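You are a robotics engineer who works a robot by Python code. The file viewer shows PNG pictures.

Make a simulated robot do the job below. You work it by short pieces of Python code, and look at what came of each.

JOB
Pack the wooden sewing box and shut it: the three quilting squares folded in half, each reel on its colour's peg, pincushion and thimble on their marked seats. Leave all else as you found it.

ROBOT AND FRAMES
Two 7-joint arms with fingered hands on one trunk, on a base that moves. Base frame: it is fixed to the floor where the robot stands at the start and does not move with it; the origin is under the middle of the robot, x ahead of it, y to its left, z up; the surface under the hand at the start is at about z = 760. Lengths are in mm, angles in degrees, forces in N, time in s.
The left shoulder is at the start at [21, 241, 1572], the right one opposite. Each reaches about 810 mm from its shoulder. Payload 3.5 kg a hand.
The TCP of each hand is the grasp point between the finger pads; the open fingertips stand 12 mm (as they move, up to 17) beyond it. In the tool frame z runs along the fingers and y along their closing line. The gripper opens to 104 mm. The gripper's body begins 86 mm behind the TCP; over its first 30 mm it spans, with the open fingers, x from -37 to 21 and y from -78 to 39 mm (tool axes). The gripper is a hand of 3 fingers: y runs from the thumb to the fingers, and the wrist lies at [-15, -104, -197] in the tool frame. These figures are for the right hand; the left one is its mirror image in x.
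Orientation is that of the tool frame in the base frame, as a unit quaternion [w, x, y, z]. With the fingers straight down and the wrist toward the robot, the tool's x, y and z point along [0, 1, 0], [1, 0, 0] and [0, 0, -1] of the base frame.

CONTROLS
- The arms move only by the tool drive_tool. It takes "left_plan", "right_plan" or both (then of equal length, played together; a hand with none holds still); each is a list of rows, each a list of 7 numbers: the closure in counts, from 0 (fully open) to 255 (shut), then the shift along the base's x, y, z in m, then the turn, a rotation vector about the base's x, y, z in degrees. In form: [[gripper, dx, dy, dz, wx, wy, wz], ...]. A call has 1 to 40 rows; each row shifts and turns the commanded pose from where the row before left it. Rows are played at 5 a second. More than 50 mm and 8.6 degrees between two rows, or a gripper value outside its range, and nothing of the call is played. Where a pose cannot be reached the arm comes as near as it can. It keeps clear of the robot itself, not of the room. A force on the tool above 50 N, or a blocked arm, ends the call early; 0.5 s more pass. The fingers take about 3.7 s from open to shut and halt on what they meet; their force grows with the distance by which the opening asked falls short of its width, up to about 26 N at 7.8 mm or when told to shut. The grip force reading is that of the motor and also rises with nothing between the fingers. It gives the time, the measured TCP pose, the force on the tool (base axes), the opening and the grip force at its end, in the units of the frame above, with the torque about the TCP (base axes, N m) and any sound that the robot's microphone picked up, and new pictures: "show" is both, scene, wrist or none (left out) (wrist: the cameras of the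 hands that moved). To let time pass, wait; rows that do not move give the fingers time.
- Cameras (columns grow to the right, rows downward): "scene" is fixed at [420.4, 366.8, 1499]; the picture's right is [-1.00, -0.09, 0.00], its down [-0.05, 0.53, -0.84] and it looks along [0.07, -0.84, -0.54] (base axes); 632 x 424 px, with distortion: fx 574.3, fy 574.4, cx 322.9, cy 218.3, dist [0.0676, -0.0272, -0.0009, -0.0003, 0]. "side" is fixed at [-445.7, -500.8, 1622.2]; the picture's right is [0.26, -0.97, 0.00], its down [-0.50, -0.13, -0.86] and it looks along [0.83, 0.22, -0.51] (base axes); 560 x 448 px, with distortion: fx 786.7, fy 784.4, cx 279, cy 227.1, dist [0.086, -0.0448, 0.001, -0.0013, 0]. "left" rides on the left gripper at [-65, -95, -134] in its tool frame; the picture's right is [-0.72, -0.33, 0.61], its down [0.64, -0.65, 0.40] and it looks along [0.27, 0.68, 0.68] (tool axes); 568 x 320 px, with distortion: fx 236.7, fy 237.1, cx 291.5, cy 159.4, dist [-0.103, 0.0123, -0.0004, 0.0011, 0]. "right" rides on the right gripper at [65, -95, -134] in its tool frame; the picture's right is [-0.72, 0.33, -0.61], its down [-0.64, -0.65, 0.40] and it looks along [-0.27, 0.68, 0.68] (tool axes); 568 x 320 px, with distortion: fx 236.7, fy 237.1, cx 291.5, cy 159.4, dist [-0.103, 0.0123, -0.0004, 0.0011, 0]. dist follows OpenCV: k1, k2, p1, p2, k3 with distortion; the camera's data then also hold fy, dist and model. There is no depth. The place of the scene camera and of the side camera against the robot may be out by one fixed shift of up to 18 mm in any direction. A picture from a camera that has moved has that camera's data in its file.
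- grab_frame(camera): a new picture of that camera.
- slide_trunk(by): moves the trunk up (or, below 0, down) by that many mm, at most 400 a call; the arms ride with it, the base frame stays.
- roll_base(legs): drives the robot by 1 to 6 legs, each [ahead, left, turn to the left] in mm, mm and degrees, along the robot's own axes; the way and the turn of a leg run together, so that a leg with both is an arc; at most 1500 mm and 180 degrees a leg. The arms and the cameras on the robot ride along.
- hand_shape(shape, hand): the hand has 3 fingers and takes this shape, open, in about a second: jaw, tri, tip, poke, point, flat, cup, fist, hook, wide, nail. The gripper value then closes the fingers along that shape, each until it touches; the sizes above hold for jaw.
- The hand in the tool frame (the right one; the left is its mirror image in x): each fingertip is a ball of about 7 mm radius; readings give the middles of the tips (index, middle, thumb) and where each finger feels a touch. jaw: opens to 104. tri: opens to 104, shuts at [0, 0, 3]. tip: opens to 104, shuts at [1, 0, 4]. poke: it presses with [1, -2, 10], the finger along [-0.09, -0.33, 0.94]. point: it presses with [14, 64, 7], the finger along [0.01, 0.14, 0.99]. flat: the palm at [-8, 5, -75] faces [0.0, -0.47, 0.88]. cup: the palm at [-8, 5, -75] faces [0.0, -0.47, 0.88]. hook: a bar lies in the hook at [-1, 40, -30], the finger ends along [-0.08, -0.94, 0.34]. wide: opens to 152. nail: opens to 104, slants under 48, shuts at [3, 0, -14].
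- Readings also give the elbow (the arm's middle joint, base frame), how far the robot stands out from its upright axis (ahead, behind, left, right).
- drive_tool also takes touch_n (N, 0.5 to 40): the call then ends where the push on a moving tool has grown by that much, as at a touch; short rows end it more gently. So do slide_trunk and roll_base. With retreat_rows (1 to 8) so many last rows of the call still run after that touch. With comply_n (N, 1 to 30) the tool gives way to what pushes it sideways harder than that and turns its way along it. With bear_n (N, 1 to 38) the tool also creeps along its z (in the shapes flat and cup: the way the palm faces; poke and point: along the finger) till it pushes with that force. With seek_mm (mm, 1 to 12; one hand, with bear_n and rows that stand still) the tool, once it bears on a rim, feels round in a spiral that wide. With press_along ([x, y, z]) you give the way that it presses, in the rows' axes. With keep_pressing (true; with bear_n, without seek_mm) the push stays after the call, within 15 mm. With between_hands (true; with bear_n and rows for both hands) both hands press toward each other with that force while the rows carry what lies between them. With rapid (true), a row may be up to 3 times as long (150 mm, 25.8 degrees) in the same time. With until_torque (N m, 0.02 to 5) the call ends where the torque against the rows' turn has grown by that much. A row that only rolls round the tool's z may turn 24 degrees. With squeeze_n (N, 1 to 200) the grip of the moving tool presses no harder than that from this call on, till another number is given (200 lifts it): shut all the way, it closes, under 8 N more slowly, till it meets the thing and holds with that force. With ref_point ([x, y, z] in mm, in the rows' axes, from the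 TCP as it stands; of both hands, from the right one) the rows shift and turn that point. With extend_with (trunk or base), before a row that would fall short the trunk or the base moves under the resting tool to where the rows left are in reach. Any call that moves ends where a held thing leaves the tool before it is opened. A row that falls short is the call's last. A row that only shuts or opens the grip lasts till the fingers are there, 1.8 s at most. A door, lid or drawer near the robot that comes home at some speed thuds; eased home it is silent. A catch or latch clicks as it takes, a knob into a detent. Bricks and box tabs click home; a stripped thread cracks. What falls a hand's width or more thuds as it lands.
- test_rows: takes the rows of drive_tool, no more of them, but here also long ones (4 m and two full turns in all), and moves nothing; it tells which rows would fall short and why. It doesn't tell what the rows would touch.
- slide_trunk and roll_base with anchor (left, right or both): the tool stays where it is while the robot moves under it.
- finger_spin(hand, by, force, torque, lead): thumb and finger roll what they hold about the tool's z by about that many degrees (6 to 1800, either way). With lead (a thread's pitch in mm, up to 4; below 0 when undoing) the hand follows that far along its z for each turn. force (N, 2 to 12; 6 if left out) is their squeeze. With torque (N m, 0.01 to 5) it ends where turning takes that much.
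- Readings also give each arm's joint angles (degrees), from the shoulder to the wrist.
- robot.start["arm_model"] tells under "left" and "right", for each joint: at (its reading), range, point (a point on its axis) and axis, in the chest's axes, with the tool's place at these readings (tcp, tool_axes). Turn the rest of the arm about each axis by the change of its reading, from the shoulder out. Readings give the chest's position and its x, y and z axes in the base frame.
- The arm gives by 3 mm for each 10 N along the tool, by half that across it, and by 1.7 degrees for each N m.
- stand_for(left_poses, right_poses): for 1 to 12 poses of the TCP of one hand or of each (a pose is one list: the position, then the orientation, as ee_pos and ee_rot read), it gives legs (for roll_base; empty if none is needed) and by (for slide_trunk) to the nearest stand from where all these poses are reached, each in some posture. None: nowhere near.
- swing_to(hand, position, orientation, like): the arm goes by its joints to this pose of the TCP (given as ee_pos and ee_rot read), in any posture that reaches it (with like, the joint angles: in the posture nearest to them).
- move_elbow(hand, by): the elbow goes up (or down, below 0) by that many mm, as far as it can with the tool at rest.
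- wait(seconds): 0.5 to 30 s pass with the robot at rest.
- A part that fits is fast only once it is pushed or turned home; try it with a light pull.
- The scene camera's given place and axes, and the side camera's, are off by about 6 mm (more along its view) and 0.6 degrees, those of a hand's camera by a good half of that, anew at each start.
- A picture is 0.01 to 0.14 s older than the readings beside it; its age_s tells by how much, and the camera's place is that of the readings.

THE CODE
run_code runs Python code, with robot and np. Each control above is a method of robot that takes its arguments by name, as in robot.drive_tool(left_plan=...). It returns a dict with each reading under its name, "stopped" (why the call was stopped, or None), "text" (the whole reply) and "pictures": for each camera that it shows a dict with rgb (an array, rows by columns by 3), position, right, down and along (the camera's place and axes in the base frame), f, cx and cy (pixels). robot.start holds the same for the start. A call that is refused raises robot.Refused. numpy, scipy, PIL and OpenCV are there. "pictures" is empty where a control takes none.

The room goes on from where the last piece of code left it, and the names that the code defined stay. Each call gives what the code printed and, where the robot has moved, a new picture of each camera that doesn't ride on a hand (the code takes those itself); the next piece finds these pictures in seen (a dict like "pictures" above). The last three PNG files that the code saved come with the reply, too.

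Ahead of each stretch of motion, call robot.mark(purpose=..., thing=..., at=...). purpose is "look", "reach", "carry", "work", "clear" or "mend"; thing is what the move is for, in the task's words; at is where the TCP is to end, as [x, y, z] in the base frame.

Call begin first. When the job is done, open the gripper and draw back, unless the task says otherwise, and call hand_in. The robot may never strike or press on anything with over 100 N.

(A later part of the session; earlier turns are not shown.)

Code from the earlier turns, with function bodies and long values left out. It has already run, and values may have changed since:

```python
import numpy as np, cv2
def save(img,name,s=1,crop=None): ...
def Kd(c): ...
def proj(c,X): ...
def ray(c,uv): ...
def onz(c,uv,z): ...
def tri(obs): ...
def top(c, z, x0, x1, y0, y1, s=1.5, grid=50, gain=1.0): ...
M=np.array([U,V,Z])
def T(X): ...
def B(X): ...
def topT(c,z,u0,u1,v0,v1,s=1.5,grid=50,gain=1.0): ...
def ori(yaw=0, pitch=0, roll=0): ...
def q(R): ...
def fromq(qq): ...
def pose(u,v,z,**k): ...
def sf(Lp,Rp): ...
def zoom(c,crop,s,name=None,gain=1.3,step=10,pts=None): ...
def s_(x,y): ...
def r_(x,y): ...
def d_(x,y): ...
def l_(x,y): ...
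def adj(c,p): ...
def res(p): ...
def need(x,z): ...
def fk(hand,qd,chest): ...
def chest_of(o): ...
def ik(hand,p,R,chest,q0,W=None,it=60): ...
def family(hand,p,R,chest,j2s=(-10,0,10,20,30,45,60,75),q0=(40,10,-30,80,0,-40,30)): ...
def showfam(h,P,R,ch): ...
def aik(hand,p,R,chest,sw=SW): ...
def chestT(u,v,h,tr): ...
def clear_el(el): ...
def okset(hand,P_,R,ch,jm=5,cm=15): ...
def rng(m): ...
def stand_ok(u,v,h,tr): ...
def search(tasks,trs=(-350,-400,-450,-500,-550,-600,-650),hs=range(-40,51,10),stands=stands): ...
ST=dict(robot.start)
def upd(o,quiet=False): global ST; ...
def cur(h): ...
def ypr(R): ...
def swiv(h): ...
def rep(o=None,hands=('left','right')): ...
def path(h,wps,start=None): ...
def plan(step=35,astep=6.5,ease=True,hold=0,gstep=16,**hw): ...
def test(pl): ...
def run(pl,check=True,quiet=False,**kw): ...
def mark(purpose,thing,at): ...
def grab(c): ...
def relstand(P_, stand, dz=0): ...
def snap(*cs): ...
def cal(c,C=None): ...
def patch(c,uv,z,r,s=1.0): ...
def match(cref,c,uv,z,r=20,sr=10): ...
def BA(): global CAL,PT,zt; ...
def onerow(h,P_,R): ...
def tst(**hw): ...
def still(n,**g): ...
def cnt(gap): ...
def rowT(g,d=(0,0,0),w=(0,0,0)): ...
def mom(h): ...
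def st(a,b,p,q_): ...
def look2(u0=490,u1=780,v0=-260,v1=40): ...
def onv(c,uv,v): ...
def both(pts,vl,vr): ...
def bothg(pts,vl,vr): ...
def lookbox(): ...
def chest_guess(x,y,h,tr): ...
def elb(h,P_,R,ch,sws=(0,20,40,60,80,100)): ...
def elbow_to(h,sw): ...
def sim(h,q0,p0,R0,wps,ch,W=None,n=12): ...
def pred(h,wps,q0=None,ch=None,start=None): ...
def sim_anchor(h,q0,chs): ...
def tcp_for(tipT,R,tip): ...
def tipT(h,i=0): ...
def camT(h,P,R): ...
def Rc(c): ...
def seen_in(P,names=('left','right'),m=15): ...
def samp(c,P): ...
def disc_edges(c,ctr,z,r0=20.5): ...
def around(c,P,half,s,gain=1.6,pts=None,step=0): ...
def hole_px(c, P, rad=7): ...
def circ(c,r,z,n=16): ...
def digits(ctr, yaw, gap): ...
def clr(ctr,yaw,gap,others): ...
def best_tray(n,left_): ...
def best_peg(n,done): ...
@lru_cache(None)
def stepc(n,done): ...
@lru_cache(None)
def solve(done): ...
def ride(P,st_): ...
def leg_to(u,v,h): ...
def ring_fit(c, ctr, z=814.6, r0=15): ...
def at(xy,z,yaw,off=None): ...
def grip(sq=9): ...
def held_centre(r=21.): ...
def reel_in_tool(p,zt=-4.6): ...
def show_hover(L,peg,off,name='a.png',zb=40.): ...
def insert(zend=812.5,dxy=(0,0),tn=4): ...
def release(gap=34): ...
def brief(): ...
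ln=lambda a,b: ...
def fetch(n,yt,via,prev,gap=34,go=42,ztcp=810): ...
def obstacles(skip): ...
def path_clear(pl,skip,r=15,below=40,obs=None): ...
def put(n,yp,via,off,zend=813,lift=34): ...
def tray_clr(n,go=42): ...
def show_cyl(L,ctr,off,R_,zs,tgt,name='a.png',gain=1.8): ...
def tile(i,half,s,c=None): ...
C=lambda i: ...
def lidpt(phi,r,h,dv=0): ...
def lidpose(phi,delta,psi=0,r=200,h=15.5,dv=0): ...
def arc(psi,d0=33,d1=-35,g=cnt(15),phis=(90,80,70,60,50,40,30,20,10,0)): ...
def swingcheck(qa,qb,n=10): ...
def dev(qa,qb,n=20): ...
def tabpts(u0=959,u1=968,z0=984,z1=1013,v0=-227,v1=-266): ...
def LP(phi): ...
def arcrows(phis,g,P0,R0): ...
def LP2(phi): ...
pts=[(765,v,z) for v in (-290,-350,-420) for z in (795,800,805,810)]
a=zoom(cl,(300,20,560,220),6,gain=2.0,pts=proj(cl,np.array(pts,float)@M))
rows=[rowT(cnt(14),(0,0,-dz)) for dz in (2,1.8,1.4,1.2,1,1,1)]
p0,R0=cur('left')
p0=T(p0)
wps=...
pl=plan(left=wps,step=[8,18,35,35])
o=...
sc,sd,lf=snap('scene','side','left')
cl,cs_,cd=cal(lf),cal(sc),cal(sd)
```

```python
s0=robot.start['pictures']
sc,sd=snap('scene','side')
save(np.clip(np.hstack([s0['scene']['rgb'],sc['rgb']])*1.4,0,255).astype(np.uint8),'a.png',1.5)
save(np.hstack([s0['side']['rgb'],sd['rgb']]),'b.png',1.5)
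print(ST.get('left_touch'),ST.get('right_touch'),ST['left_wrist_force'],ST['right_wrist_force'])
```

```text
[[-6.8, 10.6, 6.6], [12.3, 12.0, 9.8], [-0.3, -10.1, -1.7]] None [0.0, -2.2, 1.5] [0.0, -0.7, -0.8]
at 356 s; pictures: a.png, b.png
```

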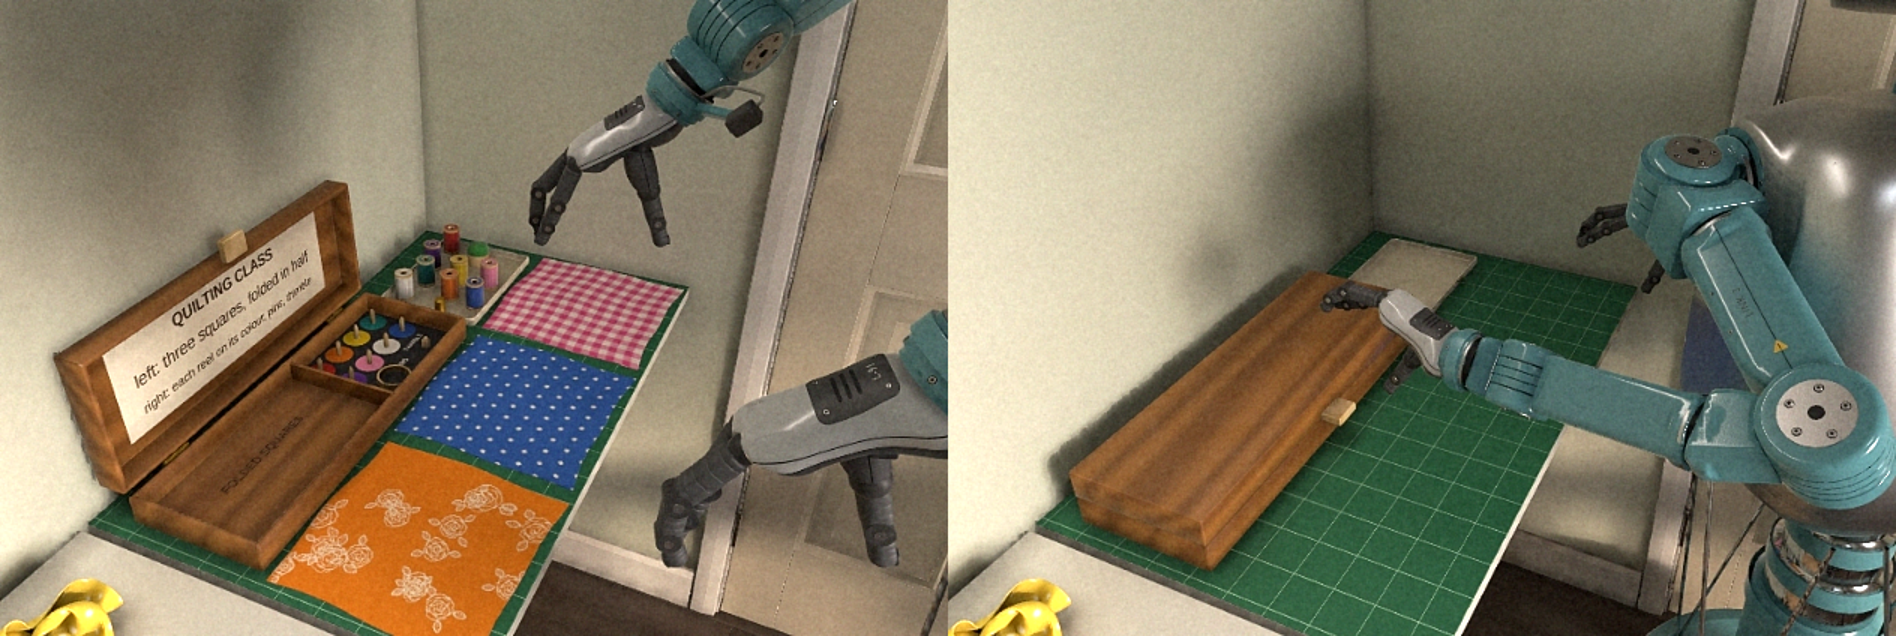

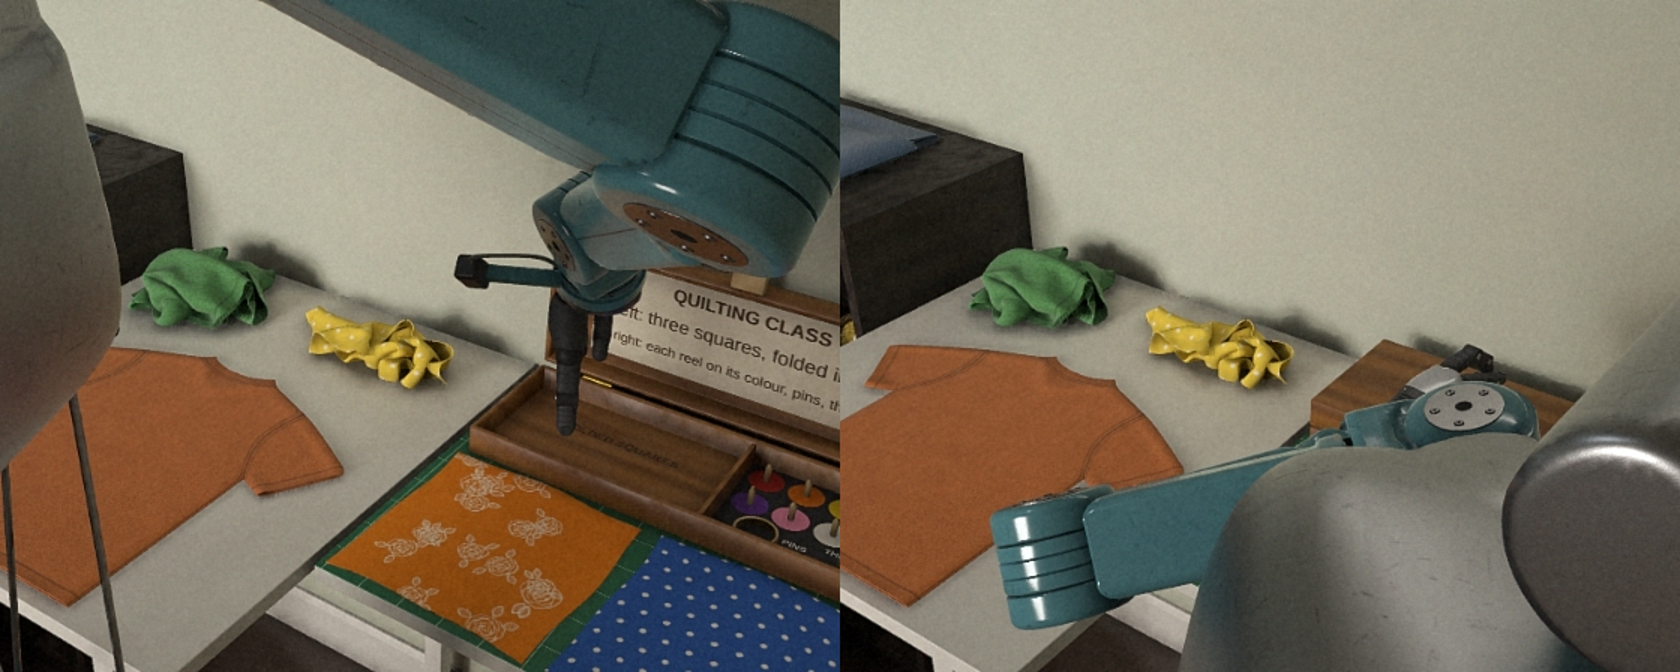

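Request:
hand_in()

```text
Handed in.
```

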